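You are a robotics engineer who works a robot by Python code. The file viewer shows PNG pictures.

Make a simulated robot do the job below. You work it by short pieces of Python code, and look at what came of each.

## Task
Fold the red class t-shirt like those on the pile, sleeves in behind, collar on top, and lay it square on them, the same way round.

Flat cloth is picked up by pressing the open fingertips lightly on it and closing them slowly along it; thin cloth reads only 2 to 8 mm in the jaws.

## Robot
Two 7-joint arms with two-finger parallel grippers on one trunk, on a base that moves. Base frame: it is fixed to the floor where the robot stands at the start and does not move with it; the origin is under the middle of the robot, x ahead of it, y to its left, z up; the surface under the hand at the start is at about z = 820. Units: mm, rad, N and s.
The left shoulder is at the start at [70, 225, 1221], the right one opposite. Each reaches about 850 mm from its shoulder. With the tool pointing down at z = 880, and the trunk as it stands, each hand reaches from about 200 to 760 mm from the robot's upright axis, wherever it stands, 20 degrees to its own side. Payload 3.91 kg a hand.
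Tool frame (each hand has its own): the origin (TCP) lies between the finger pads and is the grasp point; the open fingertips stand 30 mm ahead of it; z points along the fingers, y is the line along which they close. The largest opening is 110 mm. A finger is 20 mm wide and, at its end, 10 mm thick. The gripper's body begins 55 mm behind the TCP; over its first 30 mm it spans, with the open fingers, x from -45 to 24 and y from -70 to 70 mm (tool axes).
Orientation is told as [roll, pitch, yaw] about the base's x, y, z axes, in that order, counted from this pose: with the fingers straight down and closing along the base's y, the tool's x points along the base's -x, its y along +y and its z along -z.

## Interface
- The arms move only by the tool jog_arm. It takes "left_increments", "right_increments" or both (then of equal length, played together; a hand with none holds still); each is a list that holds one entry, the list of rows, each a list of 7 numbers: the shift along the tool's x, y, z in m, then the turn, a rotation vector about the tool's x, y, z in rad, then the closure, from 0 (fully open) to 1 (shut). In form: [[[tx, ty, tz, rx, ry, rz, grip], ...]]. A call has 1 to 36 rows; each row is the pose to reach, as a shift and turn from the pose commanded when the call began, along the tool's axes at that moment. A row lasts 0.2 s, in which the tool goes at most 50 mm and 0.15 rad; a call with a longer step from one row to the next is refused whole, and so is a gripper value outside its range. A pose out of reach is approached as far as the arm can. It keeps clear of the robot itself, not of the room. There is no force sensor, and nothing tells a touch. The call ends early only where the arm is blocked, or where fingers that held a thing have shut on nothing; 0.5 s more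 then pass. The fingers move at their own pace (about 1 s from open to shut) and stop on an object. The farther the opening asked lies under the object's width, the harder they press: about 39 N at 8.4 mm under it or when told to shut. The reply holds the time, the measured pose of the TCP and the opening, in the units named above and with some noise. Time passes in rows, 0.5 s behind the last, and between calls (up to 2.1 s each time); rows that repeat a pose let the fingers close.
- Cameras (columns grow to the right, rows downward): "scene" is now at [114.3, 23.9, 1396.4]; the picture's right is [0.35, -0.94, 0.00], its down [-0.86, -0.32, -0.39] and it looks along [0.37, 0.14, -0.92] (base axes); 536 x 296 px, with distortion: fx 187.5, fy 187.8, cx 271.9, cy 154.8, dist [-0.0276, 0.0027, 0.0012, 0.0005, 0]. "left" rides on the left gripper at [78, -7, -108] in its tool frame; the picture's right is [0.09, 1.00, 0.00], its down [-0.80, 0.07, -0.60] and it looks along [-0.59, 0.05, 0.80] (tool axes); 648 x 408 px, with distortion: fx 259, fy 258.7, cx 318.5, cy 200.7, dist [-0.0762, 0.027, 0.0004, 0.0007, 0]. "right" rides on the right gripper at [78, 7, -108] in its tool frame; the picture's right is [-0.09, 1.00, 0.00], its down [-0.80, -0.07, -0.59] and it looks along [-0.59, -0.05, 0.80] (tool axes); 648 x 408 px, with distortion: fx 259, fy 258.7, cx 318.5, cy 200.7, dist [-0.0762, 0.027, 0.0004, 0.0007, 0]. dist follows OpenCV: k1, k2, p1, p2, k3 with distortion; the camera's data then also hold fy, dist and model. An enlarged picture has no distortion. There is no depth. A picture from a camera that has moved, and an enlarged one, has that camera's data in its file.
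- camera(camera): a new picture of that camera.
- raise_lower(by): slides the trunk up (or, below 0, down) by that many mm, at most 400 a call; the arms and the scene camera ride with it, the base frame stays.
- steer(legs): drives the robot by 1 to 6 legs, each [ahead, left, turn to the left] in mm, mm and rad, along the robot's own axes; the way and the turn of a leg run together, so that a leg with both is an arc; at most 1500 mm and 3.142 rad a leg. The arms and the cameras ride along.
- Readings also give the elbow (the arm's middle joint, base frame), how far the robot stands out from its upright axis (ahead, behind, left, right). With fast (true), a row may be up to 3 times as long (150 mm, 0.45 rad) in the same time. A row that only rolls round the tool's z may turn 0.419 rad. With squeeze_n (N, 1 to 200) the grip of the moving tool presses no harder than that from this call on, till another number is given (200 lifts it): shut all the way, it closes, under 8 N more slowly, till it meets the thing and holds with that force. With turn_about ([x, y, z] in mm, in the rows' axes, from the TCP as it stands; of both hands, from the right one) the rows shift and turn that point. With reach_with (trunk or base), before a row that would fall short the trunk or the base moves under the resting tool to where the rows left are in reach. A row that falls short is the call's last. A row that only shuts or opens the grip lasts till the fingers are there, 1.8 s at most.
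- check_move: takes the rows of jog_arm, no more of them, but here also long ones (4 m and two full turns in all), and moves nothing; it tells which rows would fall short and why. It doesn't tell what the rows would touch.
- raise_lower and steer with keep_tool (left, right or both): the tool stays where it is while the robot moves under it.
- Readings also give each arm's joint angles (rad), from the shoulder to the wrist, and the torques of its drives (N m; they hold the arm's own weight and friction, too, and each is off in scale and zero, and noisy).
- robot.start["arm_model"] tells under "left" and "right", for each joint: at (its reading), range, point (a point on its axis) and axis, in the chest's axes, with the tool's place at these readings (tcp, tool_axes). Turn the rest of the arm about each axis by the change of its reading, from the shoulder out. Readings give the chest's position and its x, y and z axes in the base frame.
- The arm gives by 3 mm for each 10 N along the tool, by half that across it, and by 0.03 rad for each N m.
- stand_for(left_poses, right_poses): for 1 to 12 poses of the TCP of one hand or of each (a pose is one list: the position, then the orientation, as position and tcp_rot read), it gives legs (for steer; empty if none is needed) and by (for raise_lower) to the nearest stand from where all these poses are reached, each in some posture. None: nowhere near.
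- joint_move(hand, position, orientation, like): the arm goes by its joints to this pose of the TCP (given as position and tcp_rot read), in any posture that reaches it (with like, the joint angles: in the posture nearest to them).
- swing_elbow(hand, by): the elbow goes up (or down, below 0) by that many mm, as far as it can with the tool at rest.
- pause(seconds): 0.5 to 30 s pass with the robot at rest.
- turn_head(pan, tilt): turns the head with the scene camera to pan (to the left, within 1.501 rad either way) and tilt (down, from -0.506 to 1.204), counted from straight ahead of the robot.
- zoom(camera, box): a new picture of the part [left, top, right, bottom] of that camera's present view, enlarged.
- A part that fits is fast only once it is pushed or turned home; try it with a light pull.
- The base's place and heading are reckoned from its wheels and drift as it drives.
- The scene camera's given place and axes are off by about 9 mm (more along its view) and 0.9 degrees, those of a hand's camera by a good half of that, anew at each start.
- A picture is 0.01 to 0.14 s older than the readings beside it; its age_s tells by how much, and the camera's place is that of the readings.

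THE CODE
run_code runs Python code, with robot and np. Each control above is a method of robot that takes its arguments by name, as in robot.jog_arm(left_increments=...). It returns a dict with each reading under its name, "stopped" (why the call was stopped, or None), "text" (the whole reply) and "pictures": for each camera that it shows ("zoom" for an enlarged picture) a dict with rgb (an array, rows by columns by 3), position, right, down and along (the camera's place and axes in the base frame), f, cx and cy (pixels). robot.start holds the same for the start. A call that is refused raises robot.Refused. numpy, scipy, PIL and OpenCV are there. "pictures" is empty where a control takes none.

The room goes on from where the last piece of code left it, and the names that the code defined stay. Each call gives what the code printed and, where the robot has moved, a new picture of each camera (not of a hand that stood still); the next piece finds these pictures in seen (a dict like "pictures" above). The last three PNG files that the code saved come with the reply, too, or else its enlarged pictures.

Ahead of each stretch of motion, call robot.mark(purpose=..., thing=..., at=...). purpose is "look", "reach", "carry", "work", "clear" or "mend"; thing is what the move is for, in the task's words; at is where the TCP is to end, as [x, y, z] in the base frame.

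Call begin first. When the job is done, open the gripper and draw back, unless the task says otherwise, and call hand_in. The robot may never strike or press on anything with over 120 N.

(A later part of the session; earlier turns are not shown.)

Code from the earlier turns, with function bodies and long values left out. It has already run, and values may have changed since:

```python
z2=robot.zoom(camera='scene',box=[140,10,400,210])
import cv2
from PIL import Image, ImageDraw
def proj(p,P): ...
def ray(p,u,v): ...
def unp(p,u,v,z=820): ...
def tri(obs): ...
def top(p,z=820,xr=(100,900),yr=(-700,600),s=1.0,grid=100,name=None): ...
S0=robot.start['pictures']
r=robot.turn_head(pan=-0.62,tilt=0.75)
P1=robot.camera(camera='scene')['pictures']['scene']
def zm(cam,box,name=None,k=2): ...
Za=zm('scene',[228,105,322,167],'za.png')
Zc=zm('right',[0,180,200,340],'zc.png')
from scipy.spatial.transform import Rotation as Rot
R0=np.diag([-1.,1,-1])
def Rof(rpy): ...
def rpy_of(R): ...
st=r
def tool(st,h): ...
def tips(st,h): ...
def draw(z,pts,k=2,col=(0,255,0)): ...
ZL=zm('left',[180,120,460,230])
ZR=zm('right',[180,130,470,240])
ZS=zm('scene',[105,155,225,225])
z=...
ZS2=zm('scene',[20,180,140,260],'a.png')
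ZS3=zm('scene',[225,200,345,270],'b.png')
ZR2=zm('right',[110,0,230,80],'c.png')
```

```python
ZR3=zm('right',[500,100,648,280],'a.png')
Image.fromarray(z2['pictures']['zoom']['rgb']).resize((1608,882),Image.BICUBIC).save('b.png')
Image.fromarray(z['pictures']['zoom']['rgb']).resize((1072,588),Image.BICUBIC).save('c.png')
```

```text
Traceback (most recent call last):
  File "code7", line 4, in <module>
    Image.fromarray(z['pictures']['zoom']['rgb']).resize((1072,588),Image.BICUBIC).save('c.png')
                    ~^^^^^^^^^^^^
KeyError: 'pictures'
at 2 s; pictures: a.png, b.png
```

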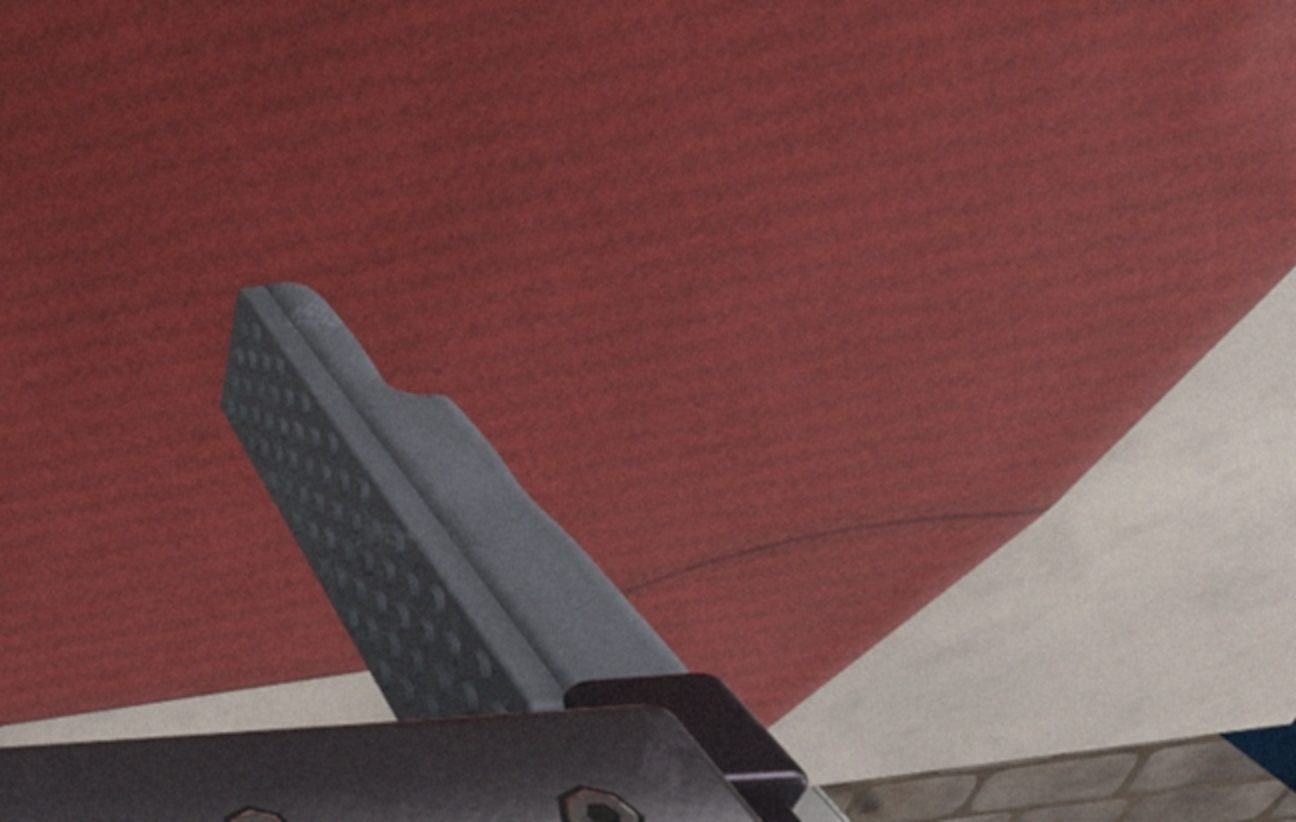

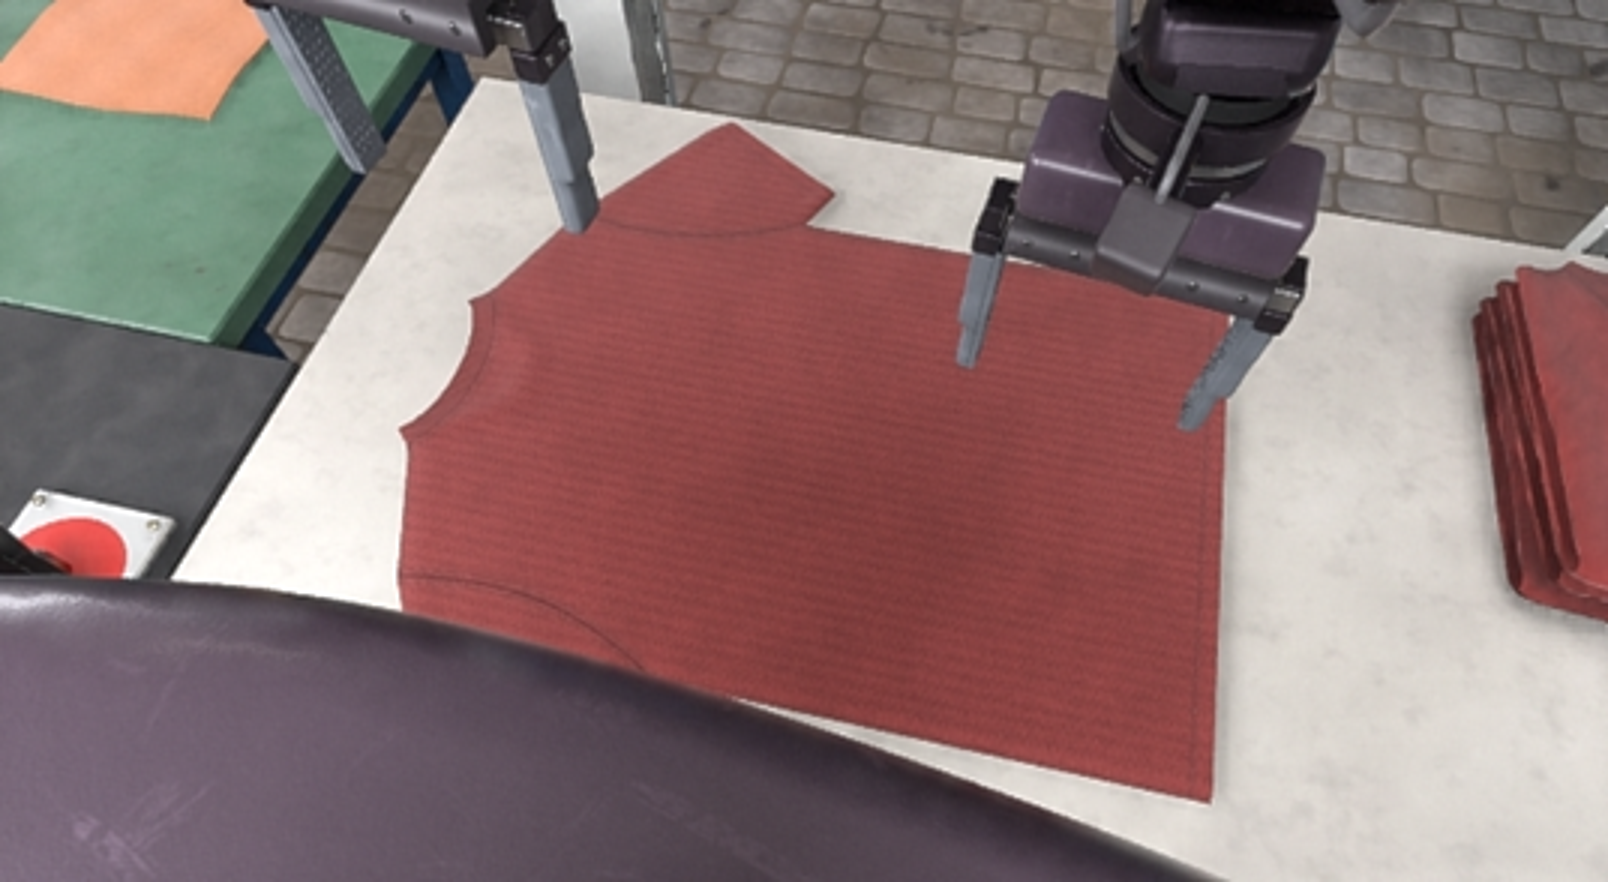

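```python
from scipy.optimize import least_squares
Z2=z2['pictures']['zoom']
def px(u,v,k): return ((u+.5)/k-.5,(v+.5)/k-.5)
CAL={c:np.zeros(6) for c in('scene','left','right')}
def cor(p,c,cal=None):
    cal=CAL[c] if cal is None else cal
    M=np.stack([p['right'],p['down'],p['along']],1); U,_,Vt=np.linalg.svd(M); M=U@Vt
    M2=M@Rot.from_rotvec(cal[3:]).as_matrix()
    q=dict(p); q['position']=np.asarray(p['position'])+M@cal[:3]; q['right'],q['down'],q['along']=M2.T
    return q
tl,tr=tips(st,'left'),tips(st,'right')
fix=[('left',ZL,px(205,308,2),tl[0]),('left',ZL,px(224,437,2),tl[1]),('left',ZL,px(1074,379,2),tl[2]),('left',ZL,px(1032,499,2),tl[3]),
('right',ZR,px(261,378,2),tr[0]),('right',ZR,px(296,493,2),tr[1]),('right',ZR,px(1070,308,2),tr[2]),('right',ZR,px(1051,428,2),tr[3]),
('scene',ZS,px(845,299,2),tr[0]),('scene',ZS,px(424,503,2),tr[2]),('scene',ZS,px(414,450,2),tr[3]),
('scene',Z2,px(1178,428,3),tr[0]),('scene',Z2,px(974,367,3),tr[2]),('scene',Z2,px(365,172,3),tl[2]),('scene',Z2,px(387,147,3),tl[3]),('scene',Z2,px(567,231,3),tl[0])]
feat={
'armpitF':[('left',ZL,px(507,733,2)),('scene',ZS2,px(660,218,2)),('scene',Z2,px(806,225,3))],
'collarN':[('left',ZL,px(1231,59,2)),('scene',Z2,px(399,430,3))],
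'shoulderF':[('left',ZL,px(957,666,2)),('right',ZR3,px(1050,510,2))],
'hemN':[('right',ZR2,px(420,100,2)),('scene',ZS3,px(433,297,2)),('scene',Z2,px(1211,802,3))],
'slvF_low':[('scene',ZS2,px(689,136,2)),('scene',Z2,px(835,194,3))],
'slvF_top':[('scene',ZS2,px(349,183,2)),('scene',Z2,px(733,122,3))],
'hemF':[('scene',ZS,px(836,19,2))],
'collarF':[('scene',Z2,px(470,301,3))],
'neckN':[('left',ZL,px(1197,10,2)),('scene',Z2,px(408,446,3))],
'shoulderN':[('scene',Z2,px(399,577,3))],
}
free={'logo':[('scene',Za,px(535,226,2)),('right',Zc,px(531,516,2))],
'pileTopNL':[('scene',Za,px(562,488,2)),('right',Zc,px(511,173,2))],
'pileBotNL':[('scene',Za,px(541,553,2)),('right',Zc,px(624,100,2))],
'pileTopFR':[('scene',Za,px(515,32,2)),('right',Zc,px(548,755,2))]}
names=list(feat);fn=list(free)
def unpack(x):
    cal={c:x[6*i:6*i+6]*np.array([1,1,1,1e-3,1e-3,1e-3]) for i,c in enumerate(('scene','left','right'))}
    zt=x[18]; P={n:np.r_[x[19+2*i:21+2*i],zt] for i,n in enumerate(names)}
    o=19+2*len(names); P.update({n:x[o+3*i:o+3*i+3] for i,n in enumerate(fn)})
    return cal,zt,P
def res(x):
    cal,zt,P=unpack(x); e=[]
    for c,p,uv,X in fix: e+=list((proj(cor(p,c,cal[c]),X)[0]-uv)/p['f']/0.003)
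    for n in names:
        for c,p,uv in feat[n]: e+=list((proj(cor(p,c,cal[c]),P[n])[0]-uv)/p['f']/0.002)
    for n in fn:
        for c,p,uv in free[n]: e+=list((proj(cor(p,c,cal[c]),P[n])[0]-uv)/p['f']/0.004)
    e+=list(x[:3]/7)+list(x[3:6]/12)+list(x[6:9]/4)+list(x[9:12]/7)+list(x[12:15]/4)+list(x[15:18]/7)+[(zt-824)/6]
    return np.array(e)
x0=np.r_[np.zeros(18),824,np.concatenate([unp(feat[n][0][1],*feat[n][0][2])[:2] for n in names]),np.concatenate([unp(free[n][0][1],*free[n][0][2],850) for n in fn])]
s=least_squares(res,x0); cal,zt,PT=unpack(s.x)
np.set_printoptions(precision=3,suppress=True,linewidth=150)
print(cal,zt,np.sqrt(np.diag(np.linalg.inv(s.jac.T@s.jac)))[:19]); print(np.round(s.fun,1))
for n in PT: print(n,PT[n].round(1))
CAL=cal
```

```text
{'scene': array([11.678,  7.947, -0.848,  0.003,  0.008, -0.005]), 'left': array([-0.864, -3.012,  4.231,  0.003,  0.002, -0.002]), 'right': array([-5.7  , -7.85 , -0.337,  0.007, -0.   ,  0.009])} 819.173337245674 [1.519 1.363 0.67  2.31  2.802 1.576 0.774 0.578 0.599 3.259 4.127 2.925 0.532 0.692 0.626 3.898 2.586 2.028 1.87 ]
[ 0.2 -1.2  0.3  1.2  0.1 -1.  -0.7  1.1 -0.3 -0.6  0.6 -0.4 -0.  -0.4 -0.2  1.1 -0.9  1.1  1.   0.4  0.  -0.2 -0.8 -0.6  0.4  0.7  0.8  0.1  0.7
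  0.  -1.2 -1.2  0.3 -0.   0.   0.4  0.8 -0.2 -0.1 -0.4  0.1 -0.8 -0.2 -0.   0.1  0.1 -0.3  0.2  0.1  0.1 -0.5 -0.1 -0.5  0.2  0.8  0.2  0.2  0.1
 -0.3 -0.3  0.   0.  -0.  -0.   0.1  0.3  0.   0.6 -0.   0.   0.   0.   0.   0.  -0.1 -0.3  0.  -0.2  0.   0.2 -0.   0.1 -0.5 -0.7 -0.1 -0.4  1.7
  1.1 -0.1  0.2  0.6 -0.4 -0.2 -0.8  1.1  0.4  0.3 -0.3 -1.4 -2.  -0.1  0.9 -0.   1.2 -0.8]
armpitF [768.  256.  819.2]
collarN [406.9 501.1 819.2]
shoulderF [699.8 477.5 819.2]
hemN [ 327.1 -219.1  819.2]
slvF_low [819.1 243.5 819.2]
slvF_top [884.4 385.4 819.2]
hemF [ 820.6 -155.6  819.2]
collarF [558.9 518.4 819.2]
neckN [392.9 483.5 819.2]
shoulderN [280.5 422.7 819.2]
logo [ 755.  -540.3  862.4]
pileTopNL [ 578.7 -425.8  866.3]
pileBotNL [ 579.4 -416.2  826.7]
pileTopFR [ 942.6 -659.3  860. ]
at 2 s; pictures: none, as the robot has not moved
```

```python
TH=np.radians(7.35); U=np.array([np.cos(TH),np.sin(TH),0]); V=np.array([-np.sin(TH),np.cos(TH),0]); O=np.array([573.85,-187.35,0]); EZ=np.array([0,0,1.])
def W(u,v,z=819): return O+u*U+v*V+z*EZ
def uv_(P): d=np.asarray(P)-O; return np.array([d@U,d@V,d[2]])
def topu(p,c,z=821,ur=(-450,450),vr=(-600,850),s=0.9,grid=50,name=None):
    p=cor(p,c)
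    us=np.arange(ur[1],ur[0],-1/s); vs=np.arange(vr[1],vr[0],-1/s)
    Vv,Uu=np.meshgrid(vs,us); P=O+Uu[...,None]*U+Vv[...,None]*V+z*EZ
    uv,zz=proj(p,P); 
    d=P-p['position']; bad=(zz<1)|(np.linalg.norm(d,axis=-1)>2.6*zz); uv[bad]=-10
    im=cv2.remap(np.ascontiguousarray(p['rgb']),uv[...,0].astype('f4'),uv[...,1].astype('f4'),cv2.INTER_CUBIC)
    if grid:
        ov=im.copy()
        gu=range(int(np.ceil(ur[0]/grid))*grid,int(ur[1])+1,grid); gv=range(int(np.ceil(vr[0]/grid))*grid,int(vr[1])+1,grid)
        for x in gu: r_=int(round((ur[1]-x)*s)); cv2.line(ov,(0,r_),(im.shape[1],r_),(0,255,255),1)
        for y in gv: c_=int(round((vr[1]-y)*s)); cv2.line(ov,(c_,0),(c_,im.shape[0]),(0,255,255),1)
        im=cv2.addWeighted(im,0.75,ov,0.25,0)
        for x in gu: cv2.putText(im,str(x),(2,int(round((ur[1]-x)*s))-2),0,0.4,(0,0,255),1)
        for y in gv: cv2.putText(im,str(y),(int(round((vr[1]-y)*s))+2,12),0,0.4,(0,0,255),1)
    if name: Image.fromarray(im).save(name)
    return im
for n in PT: print(n,uv_(PT[n]).round(1))
topu(Za,'scene',z=864,ur=(-100,400),vr=(-600,-150),s=2,name='a.png')
topu(P1,'scene',name='b.png');topu(S0['scene'],'scene',name='c.png');
```

```text
armpitF [249.2 414.8 819.2]
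collarN [-77.5 704.1 819.2]
shoulderF [210.  643.3 819.2]
hemN [-248.8    0.1  819.2]
slvF_low [298.3 396.  819.2]
slvF_top [381.3 528.4 819.2]
hemF [248.8  -0.1 819.2]
collarF [ 75.5 701.8 819.2]
neckN [-93.7 688.5 819.2]
shoulderN [-212.9  642.6  819.2]
logo [ 134.5 -373.2  862.4]
pileTopNL [ -25.7 -237.1  866.3]
pileBotNL [ -23.8 -227.6  826.7]
pileTopFR [ 305.3 -515.3  860. ]
at 2 s; pictures: a.png, b.png, c.png
```

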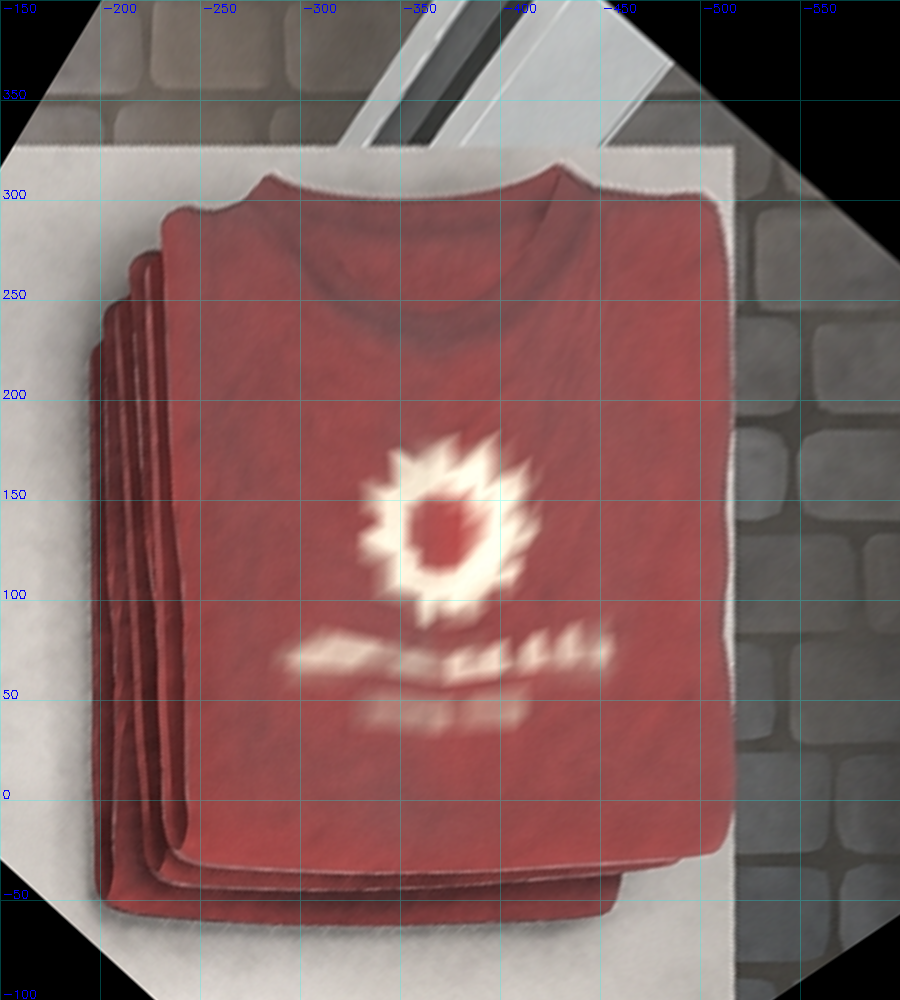

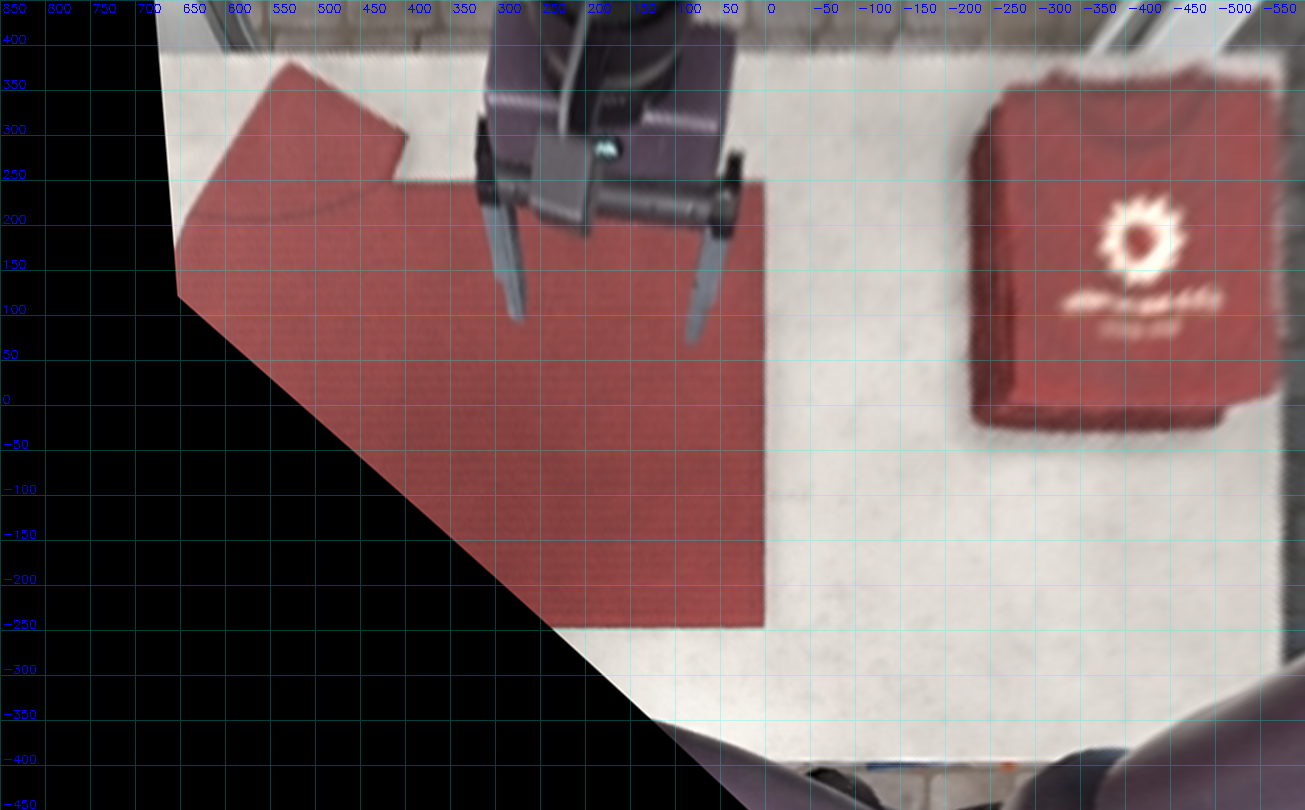

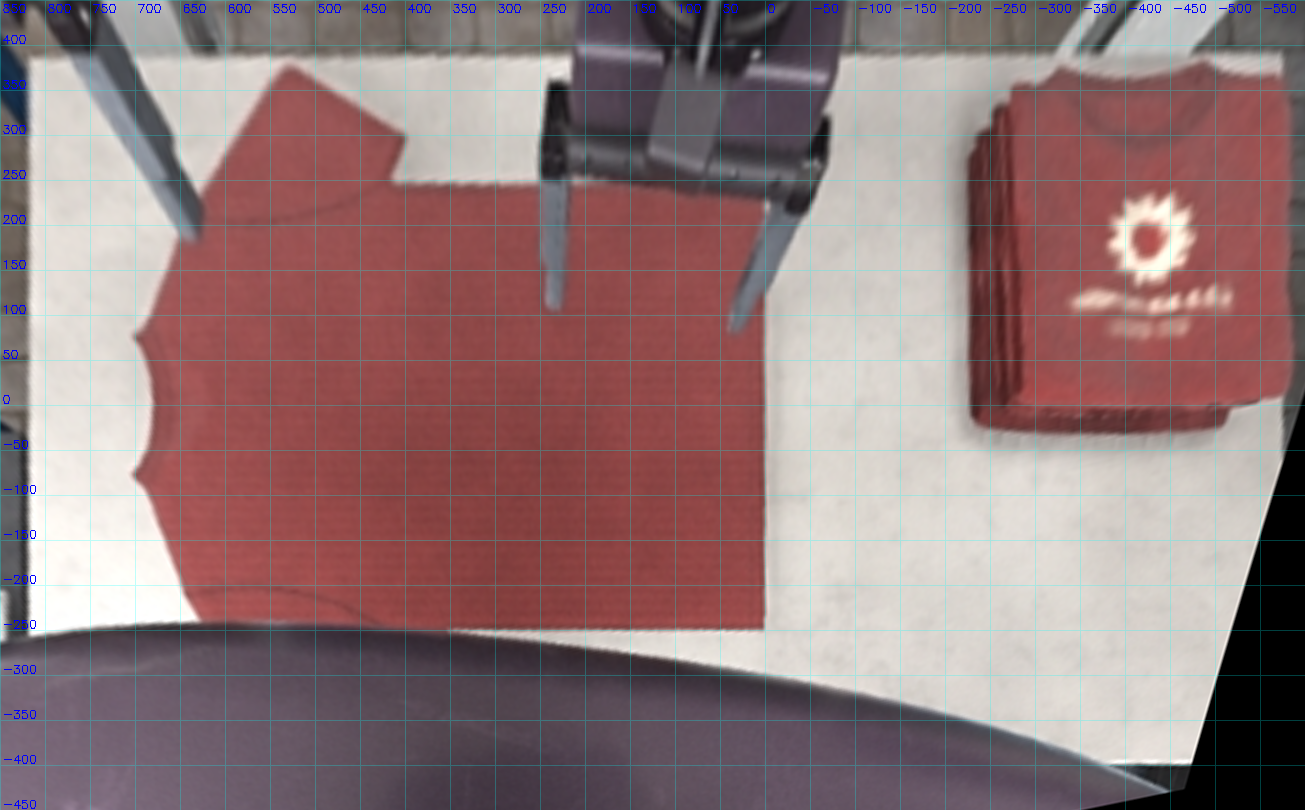

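```python
def pose(u,v,z,yaw=0,pitch=0):
    R=Rot.from_euler('z',TH+yaw).as_matrix()@Rot.from_euler('y',pitch).as_matrix()@R0
    return list(map(float,W(u,v,z)))+list(map(float,rpy_of(R)))
def sf(L=None,Rr=None):
    kw={}
    if L: kw['left_poses']=L
    if Rr: kw['right_poses']=Rr
    try: return robot.stand_for(**kw)['text']
    except robot.Refused as e: return 'refused '+str(e)
print('near',sf([pose(-365,520,850,np.pi/2)],[pose(-240,20,850,np.pi/2)]))
print('near',sf([pose(-365,520,850,-np.pi/2)],[pose(-240,20,850,-np.pi/2)]))
print('near0',sf([pose(-365,520,850,0)],[pose(-240,20,850,0)]))
print('far',sf([pose(360,520,850,0)],[pose(240,20,850,0)]))
print('far tilt',sf([pose(330,520,842,0,-0.75)],[pose(220,20,842,0,-0.75)]))
print('far 200',sf([pose(200,520,850,0)],[pose(200,20,850,0)]))
print('far 260',sf([pose(260,520,850,0)],[pose(200,20,850,0)]))
```

```text
near legs: []
by: 100.0
near legs: []
by: 100.0
near0 legs: []
by: 100.0
far legs: [[1200.0, 75.0, 0.0]]
by: 0.0
far tilt legs: [[150.0, 0.0, 0.0]]
by: -100.0
far 200 legs: [[150.0, 75.0, 0.0]]
by: -200.0
far 260 legs: [[150.0, 75.0, 0.0]]
by: -200.0
at 2 s; pictures: scene
```

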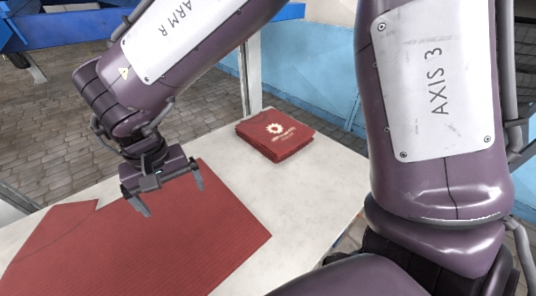

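```python
AM=robot.start['arm_model']
def fk(h,q,full=False):
    m=AM[h]; R=np.eye(3); t=np.zeros(3); pts=[];axs=[]
    for i in range(7):
        a=np.array(m['axis'][i]); a/=np.linalg.norm(a); p=np.array(m['point'][i])
        pts.append(R@p+t); axs.append(R@a)
        Ri=Rot.from_rotvec(a*(q[i]-m['at'][i])).as_matrix()
        t=t+R@(p-Ri@p); R=R@Ri
    P=R@np.array(m['tcp'])+t; Rt=R@np.array(m['tool_axes']).T
    if full: return P,Rt,np.array(pts),np.array(axs)
    return P,Rt
def jac(h,q):
    P,Rt,pts,axs=fk(h,q,True); return P,Rt,np.vstack([np.cross(axs,P-pts).T,axs.T*200]),pts
def ik(h,P,R,q0,n=60,marg=0.05):
    q=np.array(q0,float); rg=np.array(AM[h]['range']); lo,hi=rg[:,0]+marg,rg[:,1]-marg
    for it in range(n):
        p,r_,J,_=jac(h,q); e=np.r_[P-p,200*Rot.from_matrix(R@r_.T).as_rotvec()]
        if np.linalg.norm(e)<0.3: break
        act=np.ones(7,bool)
        for _k in range(3):
            Ja=J*act; dq=Ja.T@np.linalg.solve(Ja@Ja.T+100*np.eye(6),e)
            bad=((q<=lo+1e-6)&(dq<0))|((q>=hi-1e-6)&(dq>0))
            if not bad.any(): break
            act&=~bad
        dq*=min(1,0.3/max(1e-9,abs(dq).max())); q=np.clip(q+dq,lo,hi)
    return q,np.linalg.norm(e)
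def Rz(a): return Rot.from_euler('z',a).as_matrix()
def RT(yaw=0,tu=0,tv=0):
    # yaw about vertical (table axes); then lean the fingers toward +u by tu, toward +v by tv
    return Rz(TH)@Rot.from_rotvec([tv,-tu,0]).as_matrix()@Rz(yaw)@R0
def chest_of(x,y,hd,z): return np.array([x,y,z])+Rz(hd)@np.array([2.,-2,0]),Rz(hd)
def reach(h,P,R,ch,tries=12):
    c,Rc=ch; best=None; rg=np.array(AM[h]['range']); rs=np.random.RandomState(0)
    for k in range(tries):
        q0=AM[h]['at'] if k==0 else rs.uniform(rg[:,0],rg[:,1])
        q,e=ik(h,Rc.T@(P-c),Rc.T@R,q0)
        if best is None or e<best[1]: best=(q,e)
        if e<0.5: break
    return np.round(best[0],2),round(best[1],1),k
for dz in (0,60,120):
    ch=chest_of(2,4,0,1221+dz)
    print(dz,reach('left',W(-336,522,849),RT(-np.pi/2),ch),reach('right',W(-214,20,849),RT(-np.pi/2),ch),reach('left',W(40,522,860),RT(-np.pi/2),ch))
for dx in (110,130,150):
  for dz in (-100,-180):
    ch=chest_of(2+dx,4,0,1221+dz)
    print(dx,dz,reach('left',W(336,522,849),RT(-np.pi/2),ch),reach('right',W(214,20,849),RT(-np.pi/2),ch),reach('left',W(-40,522,860),RT(-np.pi/2),ch))
```

```text
0 (array([-0.87,  1.18,  0.31,  2.46, -1.42, -0.56,  0.75]), np.float64(24.7), 11) (array([ 1.97,  0.67, -2.49,  2.15, -0.86, -0.06, -1.96]), np.float64(0.0), 0) (array([ 1.64,  0.79, -2.05,  1.29, -1.17,  0.16,  0.66]), np.float64(0.0), 2)
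60 (array([-0.95,  1.18,  0.14,  2.4 , -1.11, -0.75,  0.55]), np.float64(0.0), 0) (array([ 1.77,  0.64, -2.48,  2.02, -0.78, -0.16, -2.03]), np.float64(0.0), 0) (array([ 1.57,  0.71, -2.18,  1.21, -1.  ,  0.2 ,  0.69]), np.float64(0.0), 2)
120 (array([-0.71,  1.22, -0.27,  2.22, -0.8 , -0.77,  0.36]), np.float64(0.1), 0) (array([ 1.6 ,  0.57, -2.5 ,  1.87, -0.68, -0.2 , -2.08]), np.float64(0.1), 0) (array([ 1.48,  0.59, -2.32,  1.08, -0.81,  0.28,  0.76]), np.float64(0.0), 2)
110 -100 (array([ 1.23,  0.22,  0.07,  0.38, -0.05, -1.58, -1.62]), np.float64(17.4), 11) (array([ 1.36, -0.26,  0.08,  0.16,  1.24, -1.43,  0.45]), np.float64(0.1), 4) (array([-0.4 ,  2.23,  0.11,  2.26, -0.92,  0.25,  1.07]), np.float64(0.0), 0)
110 -180 (array([ 1.36,  0.22,  0.05,  0.37,  0.02, -1.7 , -1.68]), np.float64(12.9), 11) (array([ 1.45, -0.23, -0.25,  0.18,  1.32, -1.8 ,  0.4 ]), np.float64(0.0), 4) (array([-0.14,  2.25,  0.14,  2.28, -1.07,  0.48,  1.05]), np.float64(0.0), 0)
130 -100 (array([ 1.37,  0.22,  0.05,  0.12,  0.  , -1.5 , -1.67]), np.float64(0.8), 11) (array([ 1.83,  0.01, -2.52,  0.81, -0.98,  0.82, -2.35]), np.float64(0.0), 0) (array([-0.32,  2.17,  0.06,  2.32, -0.96,  0.22,  1.07]), np.float64(0.0), 0)
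130 -180 (array([ 1.37,  0.23,  0.06,  0.34, -0.08, -1.72, -1.6 ]), np.float64(0.1), 7) (array([ 1.96, -0.01, -2.52,  0.79, -1.12,  0.93, -2.45]), np.float64(0.1), 0) (array([-0.05,  2.2 ,  0.1 ,  2.34, -1.13,  0.46,  1.05]), np.float64(0.0), 0)
150 -100 (array([ 1.14,  0.24,  0.16,  0.53, -0.38, -1.69, -1.35]), np.float64(0.0), 7) (array([ 1.91,  0.07, -2.52,  1.  , -0.91,  0.76, -2.24]), np.float64(0.0), 0) (array([-0.23,  2.11, -0.  ,  2.38, -1.01,  0.18,  1.06]), np.float64(0.0), 0)
150 -180 (array([ 1.19,  0.22,  0.08,  0.66,  0.03, -1.87, -1.7 ]), np.float64(0.1), 7) (array([ 2.06,  0.06, -2.52,  1.01, -1.01,  0.88, -2.31]), np.float64(0.0), 0) (array([ 0.05,  2.14,  0.04,  2.41, -1.18,  0.45,  1.05]), np.float64(0.0), 0)
at 2 s; pictures: none, as the robot has not moved
```

```python
from scipy.spatial.transform import Slerp
from scipy.interpolate import CubicSpline, PchipInterpolator
CMD={}; GAP={'left':110.,'right':110.}; LAST=st
def sync(s_,hands=('left','right')):
    global LAST; LAST=s_
    for h in hands: CMD[h]=tool(s_,h)
sync(st)
def rows_of(h,path):
    p0,Rc=CMD[h]; out=[]
    for P,R,g in path:
        out.append([*map(float,Rc.T@(P-p0)/1000),*map(float,Rot.from_matrix(Rc.T@R).as_rotvec()),float(np.clip(1-g/110,0,1))])
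    return out
def steps(path,h):
    pp=[CMD[h][0]]+[p[0] for p in path]; rr=[CMD[h][1]]+[p[1] for p in path]
    return round(max(np.linalg.norm(b-a) for a,b in zip(pp,pp[1:])),1),round(max(Rot.from_matrix(a.T@b).magnitude() for a,b in zip(rr,rr[1:])),3)
def ease(n,a=0.25):
    t=(np.arange(2000)+.5)/2000; v=np.minimum(1,np.minimum(t,1-t)/a); v=0.15+0.85*v
    c=np.r_[0,np.cumsum(v)]; c/=c[-1]; return np.interp(np.arange(1,n+1)/n,np.linspace(0,1,2001),c)
def spl(h,keys,n,ts=None,start=None,a=0.25):
    # keys: (P,R,gap) after the present commanded pose
    k=[(CMD[h][0],CMD[h][1],GAP[h]) if start is None else start]+list(keys)
    Ps=np.array([x[0] for x in k])
    if ts is None:
        d=np.r_[0,np.cumsum(np.linalg.norm(np.diff(Ps,axis=0),axis=1)+1e-3)]; ts=d/d[-1]
    ts=np.array(ts,float); f=PchipInterpolator(ts,Ps); sl=Slerp(ts,Rot.from_matrix([x[1] for x in k]))
    return [(f(t),sl(min(t,ts[-1])).as_matrix(),float(np.interp(t,ts,[x[2] for x in k]))) for t in ease(n,a)]
def chk(L=None,R=None):
    kw={}
    if L: kw['left_increments']=[rows_of('left',L)]; print('L',steps(L,'left'))
    if R: kw['right_increments']=[rows_of('right',R)]; print('R',steps(R,'right'))
    print(robot.check_move(**kw)['text'])
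def wrench(s_,h):
    return np.array(s_[h+'_joint torques'])
def show(s_):
    print('t',s_['time_s'],'stopped',s_['stopped'],'chest',s_['chest position'],'base',s_['robot x, y, heading'])
    for h in('left','right'):
        p,R=tool(s_,h)
        print(h,'uvz',uv_(p).round(1),'err',(uv_(p)-uv_(CMD[h][0])).round(1),'roterr',(Rot.from_matrix(R@CMD[h][1].T).as_rotvec()).round(3),'gap',s_[h+'_finger_gap'],'\n   q',s_[h+'_joint angles'],'tau',s_[h+'_joint torques'],'elb',s_[h+'_elbow'])
def go(L=None,R=None,**kw):
    global LAST
    if L: kw['left_increments']=[rows_of('left',L)]
    if R: kw['right_increments']=[rows_of('right',R)]
    s_=robot.jog_arm(**kw); LAST=s_
    for h,p in(('left',L),('right',R)):
        if p: CMD[h]=(np.array(p[-1][0]),p[-1][1]); GAP[h]=p[-1][2]
    extra=[l for l in s_['text'].split('\n') if l.split(':')[0] not in s_]
    if extra: print(extra)
    show(s_); return s_
Y9=-np.pi/2
Lp=spl('left',[(W(-345,522,915),RT(Y9),42)],15); Rp=spl('right',[(W(-222,22,915),RT(Y9),40)],15)
chk(Lp+[(W(-345,522,847),RT(Y9),42)],Rp+[(W(-222,22,847),RT(Y9),42)])
```

```text
L (np.float64(68.0), 0.122)
R (np.float64(68.0), 0.122)
left hand would fall short: row 7, 8, 9, 10, 11, 12, 13, 14, 15, 16 (row 7: joint 4, 5 at its end (1 is at the shoulder); short by 8.0 mm and 0.035 rad; the last pose is in reach with the trunk moved by 50.0 mm; with reach_with the robot looks for a place from which the rows are in reach)
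at 2 s; pictures: scene
```

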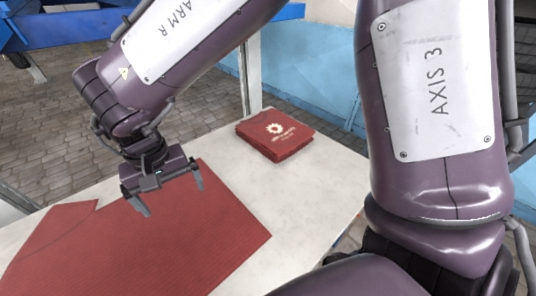

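```python
def arc(u0,u1,v0,v1,hmax,tu1,n,z0=847,z1=858,g=0,yaw=Y9,tu0=0,pw=1.0):
    out=[]
    for t in ease(n,0.2):
        a=np.pi*t; s_=0.5*(1-np.cos(a)); s_=pw*s_+(1-pw)*t
        R=RT(yaw,tu=tu0+(tu1-tu0)*t)
        tip=W(u0+(u1-u0)*s_,v0+(v1-v0)*s_,z0-30+(z1-z0)*t+hmax*np.sin(a))
        out.append((tip-30*R[:,2],R,g))
    return out
save=dict(CMD)
for dz in (100,130,160):
    for h in CMD: CMD[h]=(save[h][0]+dz*EZ,save[h][1])
    Lp=spl('left',[(W(-230,505,1020),RT(Y9*0.6),70),(W(-345,522,915),RT(Y9),42)],12); Rp=spl('right',[(W(-222,22,915),RT(Y9),40)],12)
    Lp+=[(W(-345,522,847),RT(Y9),42)]+arc(-322,44,522,522,160,-0.35,20,pw=0.6); Rp+=[(W(-222,22,847),RT(Y9),42)]+arc(-205,-75,22,22,60,-0.7,20,pw=0.6)
    print(dz); chk(Lp,Rp)
CMD.update(save)
```

```text
100
L (np.float64(68.0), 0.174)
R (np.float64(68.0), 0.153)
left hand would fall short: row 32, 33 (row 32: joint 3 at its end (1 is at the shoulder); short by 16.0 mm and 0.017 rad; another posture of the arm reaches the last pose; with reach_with the robot looks for a place from which the rows are in reach)
right hand would fall short: row 29, 30, 31, 32, 33 (row 29: joint 3, 5 at its end (1 is at the shoulder); short by 15.0 mm and 0.052 rad; another posture of the arm reaches the last pose; with reach_with the robot looks for a place from which the rows are in reach)
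130
L (np.float64(68.0), 0.185)
R (np.float64(68.0), 0.153)
left hand would fall short: row 31, 32, 33 (row 31: joint 3 at its end (1 is at the shoulder); short by 12.0 mm and 0.017 rad; another posture of the arm reaches the last pose; with reach_with the robot looks for a place from which the rows are in reach)
right hand would fall short: row 28, 29, 30, 31, 32, 33 (row 28: joint 3 at its end (1 is at the shoulder); short by 8.0 mm and 0.035 rad; the last pose is in reach with the trunk moved by -50.0 mm; with reach_with the robot looks for a place from which the rows are in reach)
160
L (np.float64(68.0), 0.197)
R (np.float64(68.0), 0.153)
left hand would fall short: row 11, 12, 13, 14, 15, 16, 17, 26, 27, 28, 29, 30, 31, 32, 33 (row 11: joint 1 at its end (1 is at the shoulder); short by 30.0 mm and 0.105 rad; the last pose is in reach with the trunk moved by -150.0 mm; with reach_with the robot looks for a place from which the rows are in reach)
right hand would fall short: row 28, 29, 30, 31, 32, 33 (row 28: joint 3 at its end (1 is at the shoulder); short by 14.0 mm and 0.035 rad; the last pose is in reach with the trunk moved by -50.0 mm; with reach_with the robot looks for a place from which the rows are in reach)
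at 2 s; pictures: scene
```

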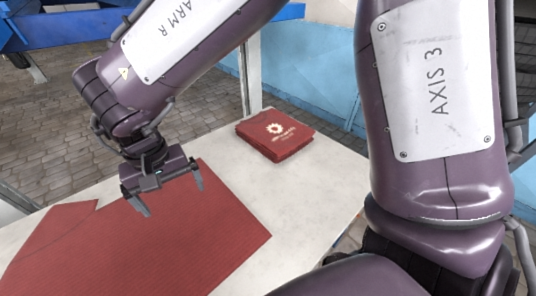

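```python
for dz,tl_,tr_ in ((80,-0.2,-0.45),(100,-0.2,-0.45),(80,-0.3,-0.55)):
    for h in CMD: CMD[h]=(save[h][0]+dz*EZ,save[h][1])
    Lp=spl('left',[(W(-230,505,1000),RT(Y9*0.6),70),(W(-345,522,915),RT(Y9),42)],12); Rp=spl('right',[(W(-222,22,915),RT(Y9),40)],12)
    Lp+=[(W(-345,522,847),RT(Y9),42)]+arc(-322,44,522,522,160,tl_,20,pw=0.6); Rp+=[(W(-222,22,847),RT(Y9),42)]+arc(-205,-75,22,22,60,tr_,20,pw=0.6)
    print(dz); chk(Lp,Rp)
CMD.update(save)
```

```text
80
L (np.float64(68.0), 0.183)
R (np.float64(68.0), 0.153)
left hand would fall short: row 9, 10, 11, 12 (row 9: joint 1, 4 at its end (1 is at the shoulder); short by 28.0 mm and 0.122 rad; another posture of the arm reaches the last pose; with reach_with the robot looks for a place from which the rows are in reach)
100
L (np.float64(68.0), 0.192)
R (np.float64(68.0), 0.153)
every row is in reach
80
L (np.float64(68.0), 0.183)
R (np.float64(68.0), 0.153)
left hand would fall short: row 9, 10, 11, 12 (row 9: joint 1, 4 at its end (1 is at the shoulder); short by 28.0 mm and 0.122 rad; another posture of the arm reaches the last pose; with reach_with the robot looks for a place from which the rows are in reach)
right hand would fall short: row 31, 32, 33 (row 31: joint 3 at its end (1 is at the shoulder); short by 6.0 mm and 0.017 rad; another posture of the arm reaches the last pose; with reach_with the robot looks for a place from which the rows are in reach)
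at 2 s; pictures: scene
```

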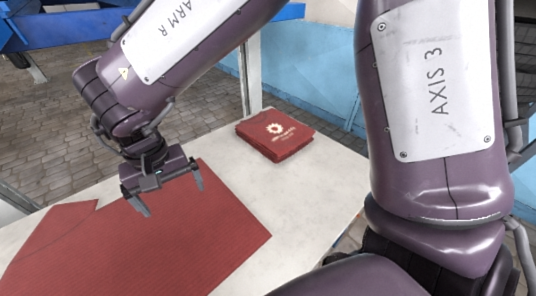

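```python
robot.mark(purpose='reach',thing='near sleeve and hem corner of the red t-shirt',at=list(map(float,W(-345,522,915).round())))
s_=robot.raise_lower(by=100); sync(s_)
s_=robot.turn_head(pan=0.2,tilt=1.1); sync(s_)
Lp=spl('left',[(W(-230,505,1000),RT(Y9*0.6),70),(W(-345,522,915),RT(Y9),42)],18); Rp=spl('right',[(W(-222,22,915),RT(Y9),40)],18)
print(steps(Lp,'left'),steps(Rp,'right'))
t=robot.check_move(left_increments=[rows_of('left',Lp)],right_increments=[rows_of('right',Rp)])['text']; print(t)
if 'every row' in t: s_=go(Lp,Rp)
```

```text
(np.float64(30.2), 0.128) (np.float64(23.3), 0.102)
every row is in reach
t 10.3 stopped None chest [3.4, 0.8, 1321.2] base [1.9, 3.9, -0.001]
left uvz [-343.9  522.5  914.6] err [ 1.1  0.5 -0.4] roterr [-0.002  0.002  0.003] gap 42.9 
   q [0.855, 1.658, -1.766, 2.512, -0.874, -0.648, 0.735] tau [1.37, 5.48, 2.76, 6.0, -0.1, -0.16, 0.18] elb [62.0, 526.0, 1323.0]
right uvz [-222.6   20.8  915.4] err [-0.6 -1.2  0.4] roterr [ 0.    -0.002 -0.   ] gap 39.9 
   q [1.623, 0.84, -2.175, 2.094, -1.051, -0.244, -2.087] tau [12.43, -0.15, 7.37, 1.76, -0.02, -0.16, -0.07] elb [283.0, -437.0, 1321.0]
at 10 s; pictures: scene, right, left
```

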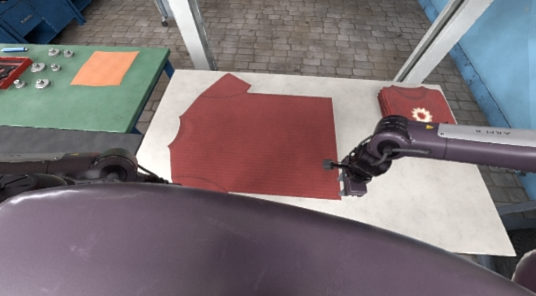

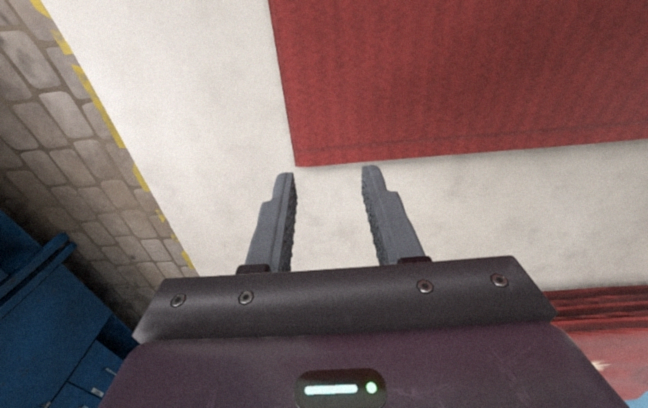

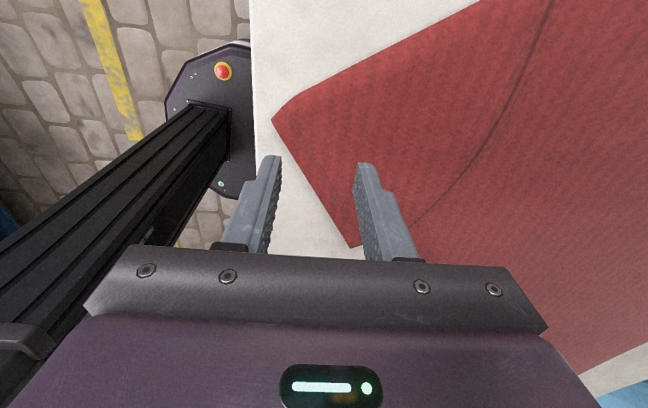

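```python
A1=dict(seen)
topu(seen['left'],'left',z=821,ur=(-420,-200),vr=(380,640),s=4,grid=20,name='a.png')
topu(seen['right'],'right',z=821,ur=(-320,-120),vr=(-60,140),s=4,grid=20,name='b.png')
topu(seen['scene'],'scene',name='c.png')
pl=cor(seen['left'],'left')
for u,v in ((229,112),(187,103),(225,160)):
    for zz in (250,300,350): print((u,v),zz,unp(pl,u,v,zz).round(), end=' ')
    print()
print(unp(pl,135,240,900),unp(pl,150,240,900),pl['position'])
```

```text
(229, 112) 250 [-61.  73. 250.] (229, 112) 300 [-47.  92. 300.] (229, 112) 350 [-33. 111. 350.] 
(187, 103) 250 [-185.   75.  250.] (187, 103) 300 [-163.   94.  300.] (187, 103) 350 [-141.  113.  350.] 
(225, 160) 250 [-69. -93. 250.] (225, 160) 300 [-55. -63. 300.] (225, 160) 350 [-41. -33. 350.] 
[ 56.119 221.003 900.   ] [ 66.312 223.479 900.   ] [ 148.271  363.611 1017.209]
at 10 s; pictures: a.png, b.png, c.png
```

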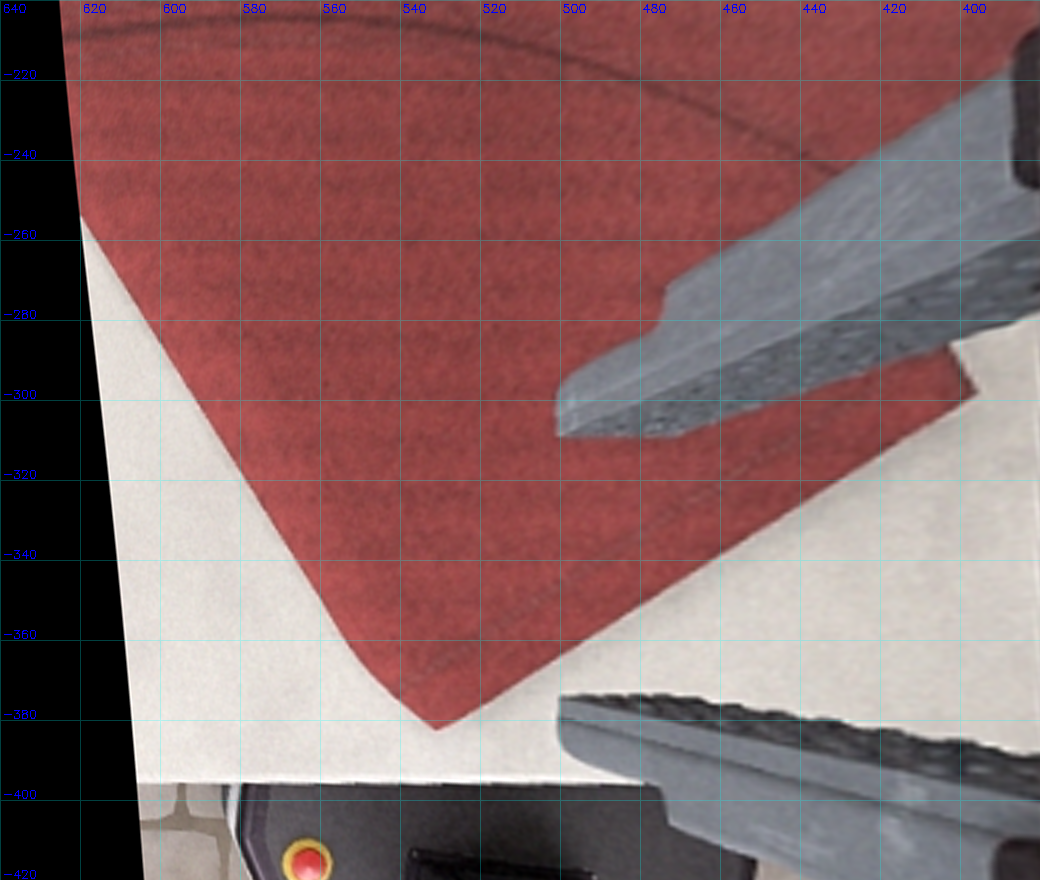

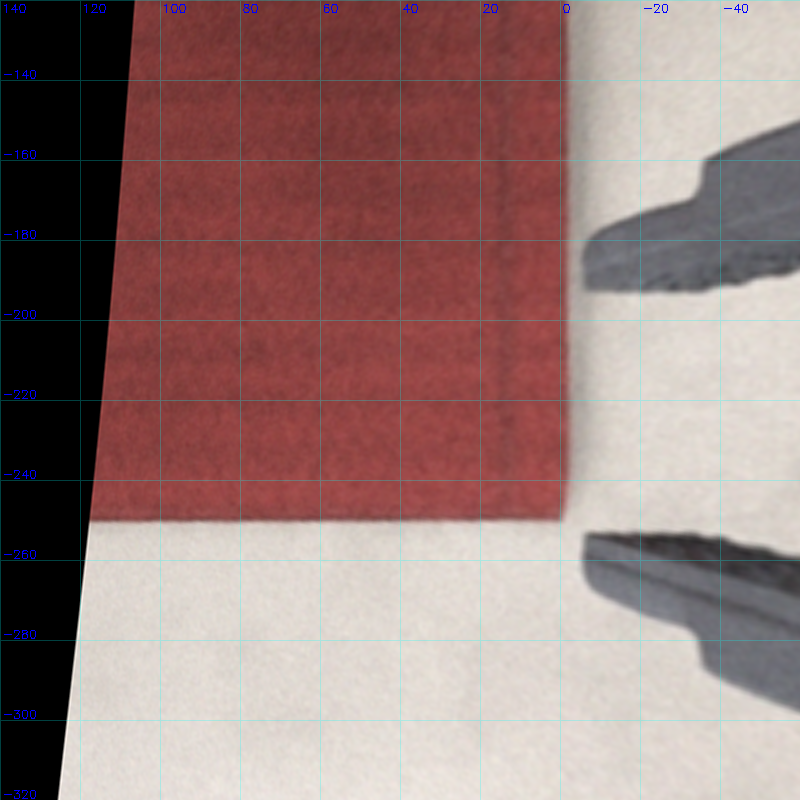

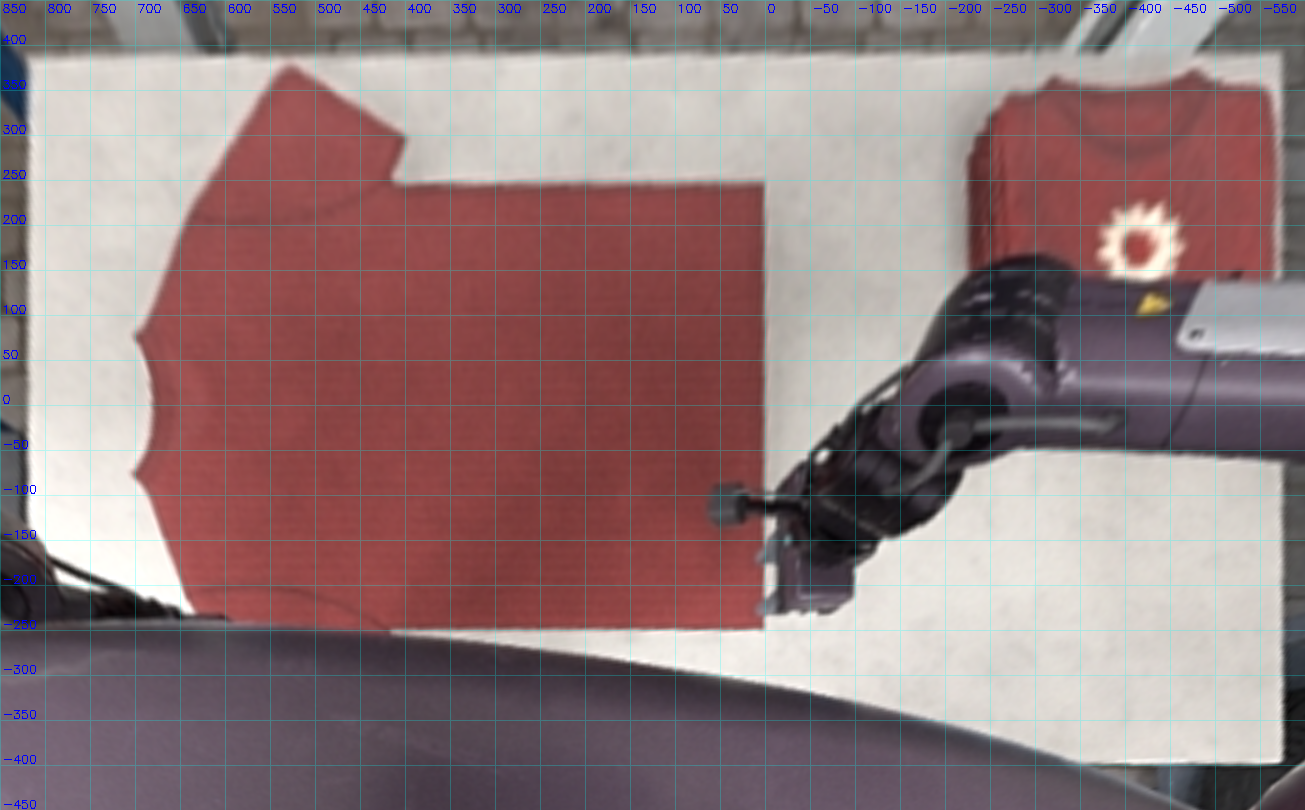

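```python
robot.mark(purpose='reach',thing='near sleeve and hem corner of the red t-shirt',at=list(map(float,W(-345,529,849).round())))
Lp=spl('left',[(W(-345,529,850),RT(Y9),43)],7,a=0.45); Rp=spl('right',[(W(-223,18,850),RT(Y9),40)],7,a=0.45)
s_=go(Lp,Rp)
def force(s1,s0,h):
    q=s1[h+'_joint angles']; P,Rt,J,_=jac(h,q); J=J.copy(); J[3:]/=200; J[:3]/=1000
    dt=np.array(s1[h+'_joint torques'])-np.array(s0[h+'_joint torques'])
    return np.linalg.lstsq(J[:3].T,-dt,rcond=None)[0]
sA=s_
```

```text
t 12.0 stopped None chest [2.4, 0.5, 1321.1] base [1.9, 3.9, -0.001]
left uvz [-345.1  529.   852.4] err [-0.1  0.   2.4] roterr [-0.003 -0.     0.003] gap 42.9 
   q [0.745, 1.532, -1.852, 2.32, -0.609, -0.679, 0.557] tau [1.42, 6.73, 1.5, 4.36, -0.27, -0.03, 0.12] elb [87.0, 524.0, 1295.0]
right uvz [-224.    17.1  852.3] err [-1.  -0.9  2.3] roterr [ 0.001 -0.004  0.001] gap 39.9 
   q [1.428, 0.806, -2.159, 1.943, -0.941, -0.335, -2.211] tau [10.33, -0.21, 6.21, 1.71, 0.03, -0.13, 0.0] elb [286.0, -430.0, 1279.0]
at 12 s; pictures: scene, right, left
```

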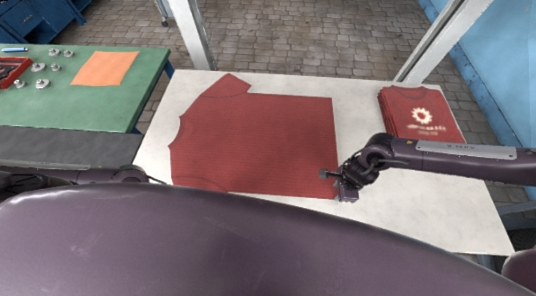

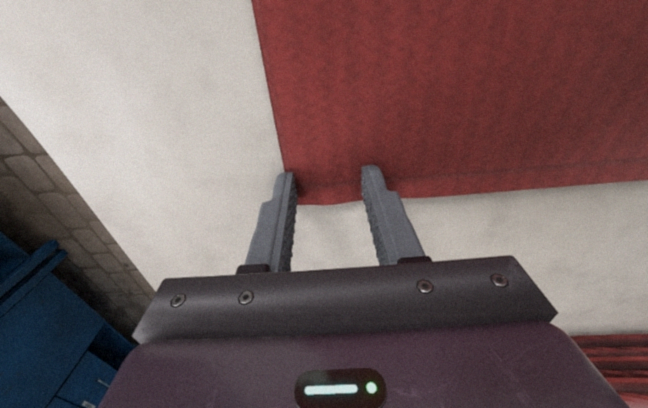

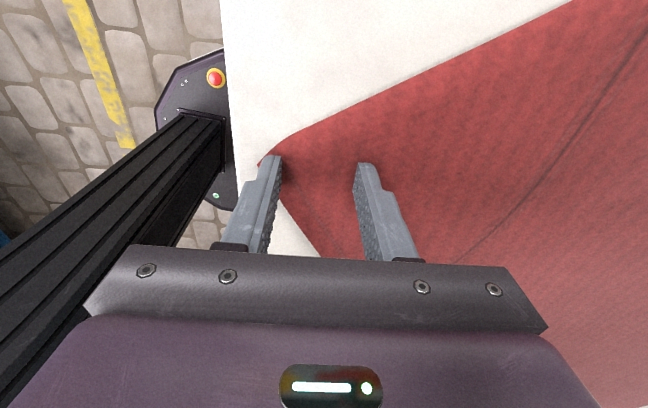

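```python
def pinch(h,dirv,gaps,dz=0,share=1.0):
    P,R=CMD[h]; g0=GAP[h]
    return [(P+dirv*share*(g0-max(g,4))/2+dz*EZ,R,g) for g in gaps]
robot.mark(purpose='reach',thing='near sleeve and hem corner of the red t-shirt',at=list(map(float,W(-326,529,850).round())))
s_=go(pinch('left',U,[38,33,28,23,18,13,0,0,0],dz=-0.5),pinch('right',U,[35,31,26,22,17,13,0,0,0],dz=-0.5))
zm('left',[240,110,400,240],'a.png');zm('right',[250,120,410,250],'b.png');
```

```text
t 14.1 stopped None chest [1.7, 0.4, 1320.9] base [1.9, 3.9, -0.001]
left uvz [-326.8  528.8  852.4] err [-1.3 -0.2  2.9] roterr [ 0.002  0.002 -0.006] gap 4.9 
   q [0.778, 1.501, -1.81, 2.292, -0.702, -0.648, 0.613] tau [2.98, 5.76, 2.92, 3.72, 0.38, -0.49, 0.14] elb [95.0, 523.0, 1289.0]
right uvz [-206.    16.9  852.4] err [-1.  -1.1  2.9] roterr [-0.     0.     0.003] gap 4.9 
   q [1.431, 0.775, -2.14, 1.885, -0.953, -0.29, -2.225] tau [10.84, -0.27, 6.4, 1.05, 0.46, -0.25, -0.02] elb [292.0, -423.0, 1279.0]
at 14 s; pictures: scene, right, left, a.png, b.png
```

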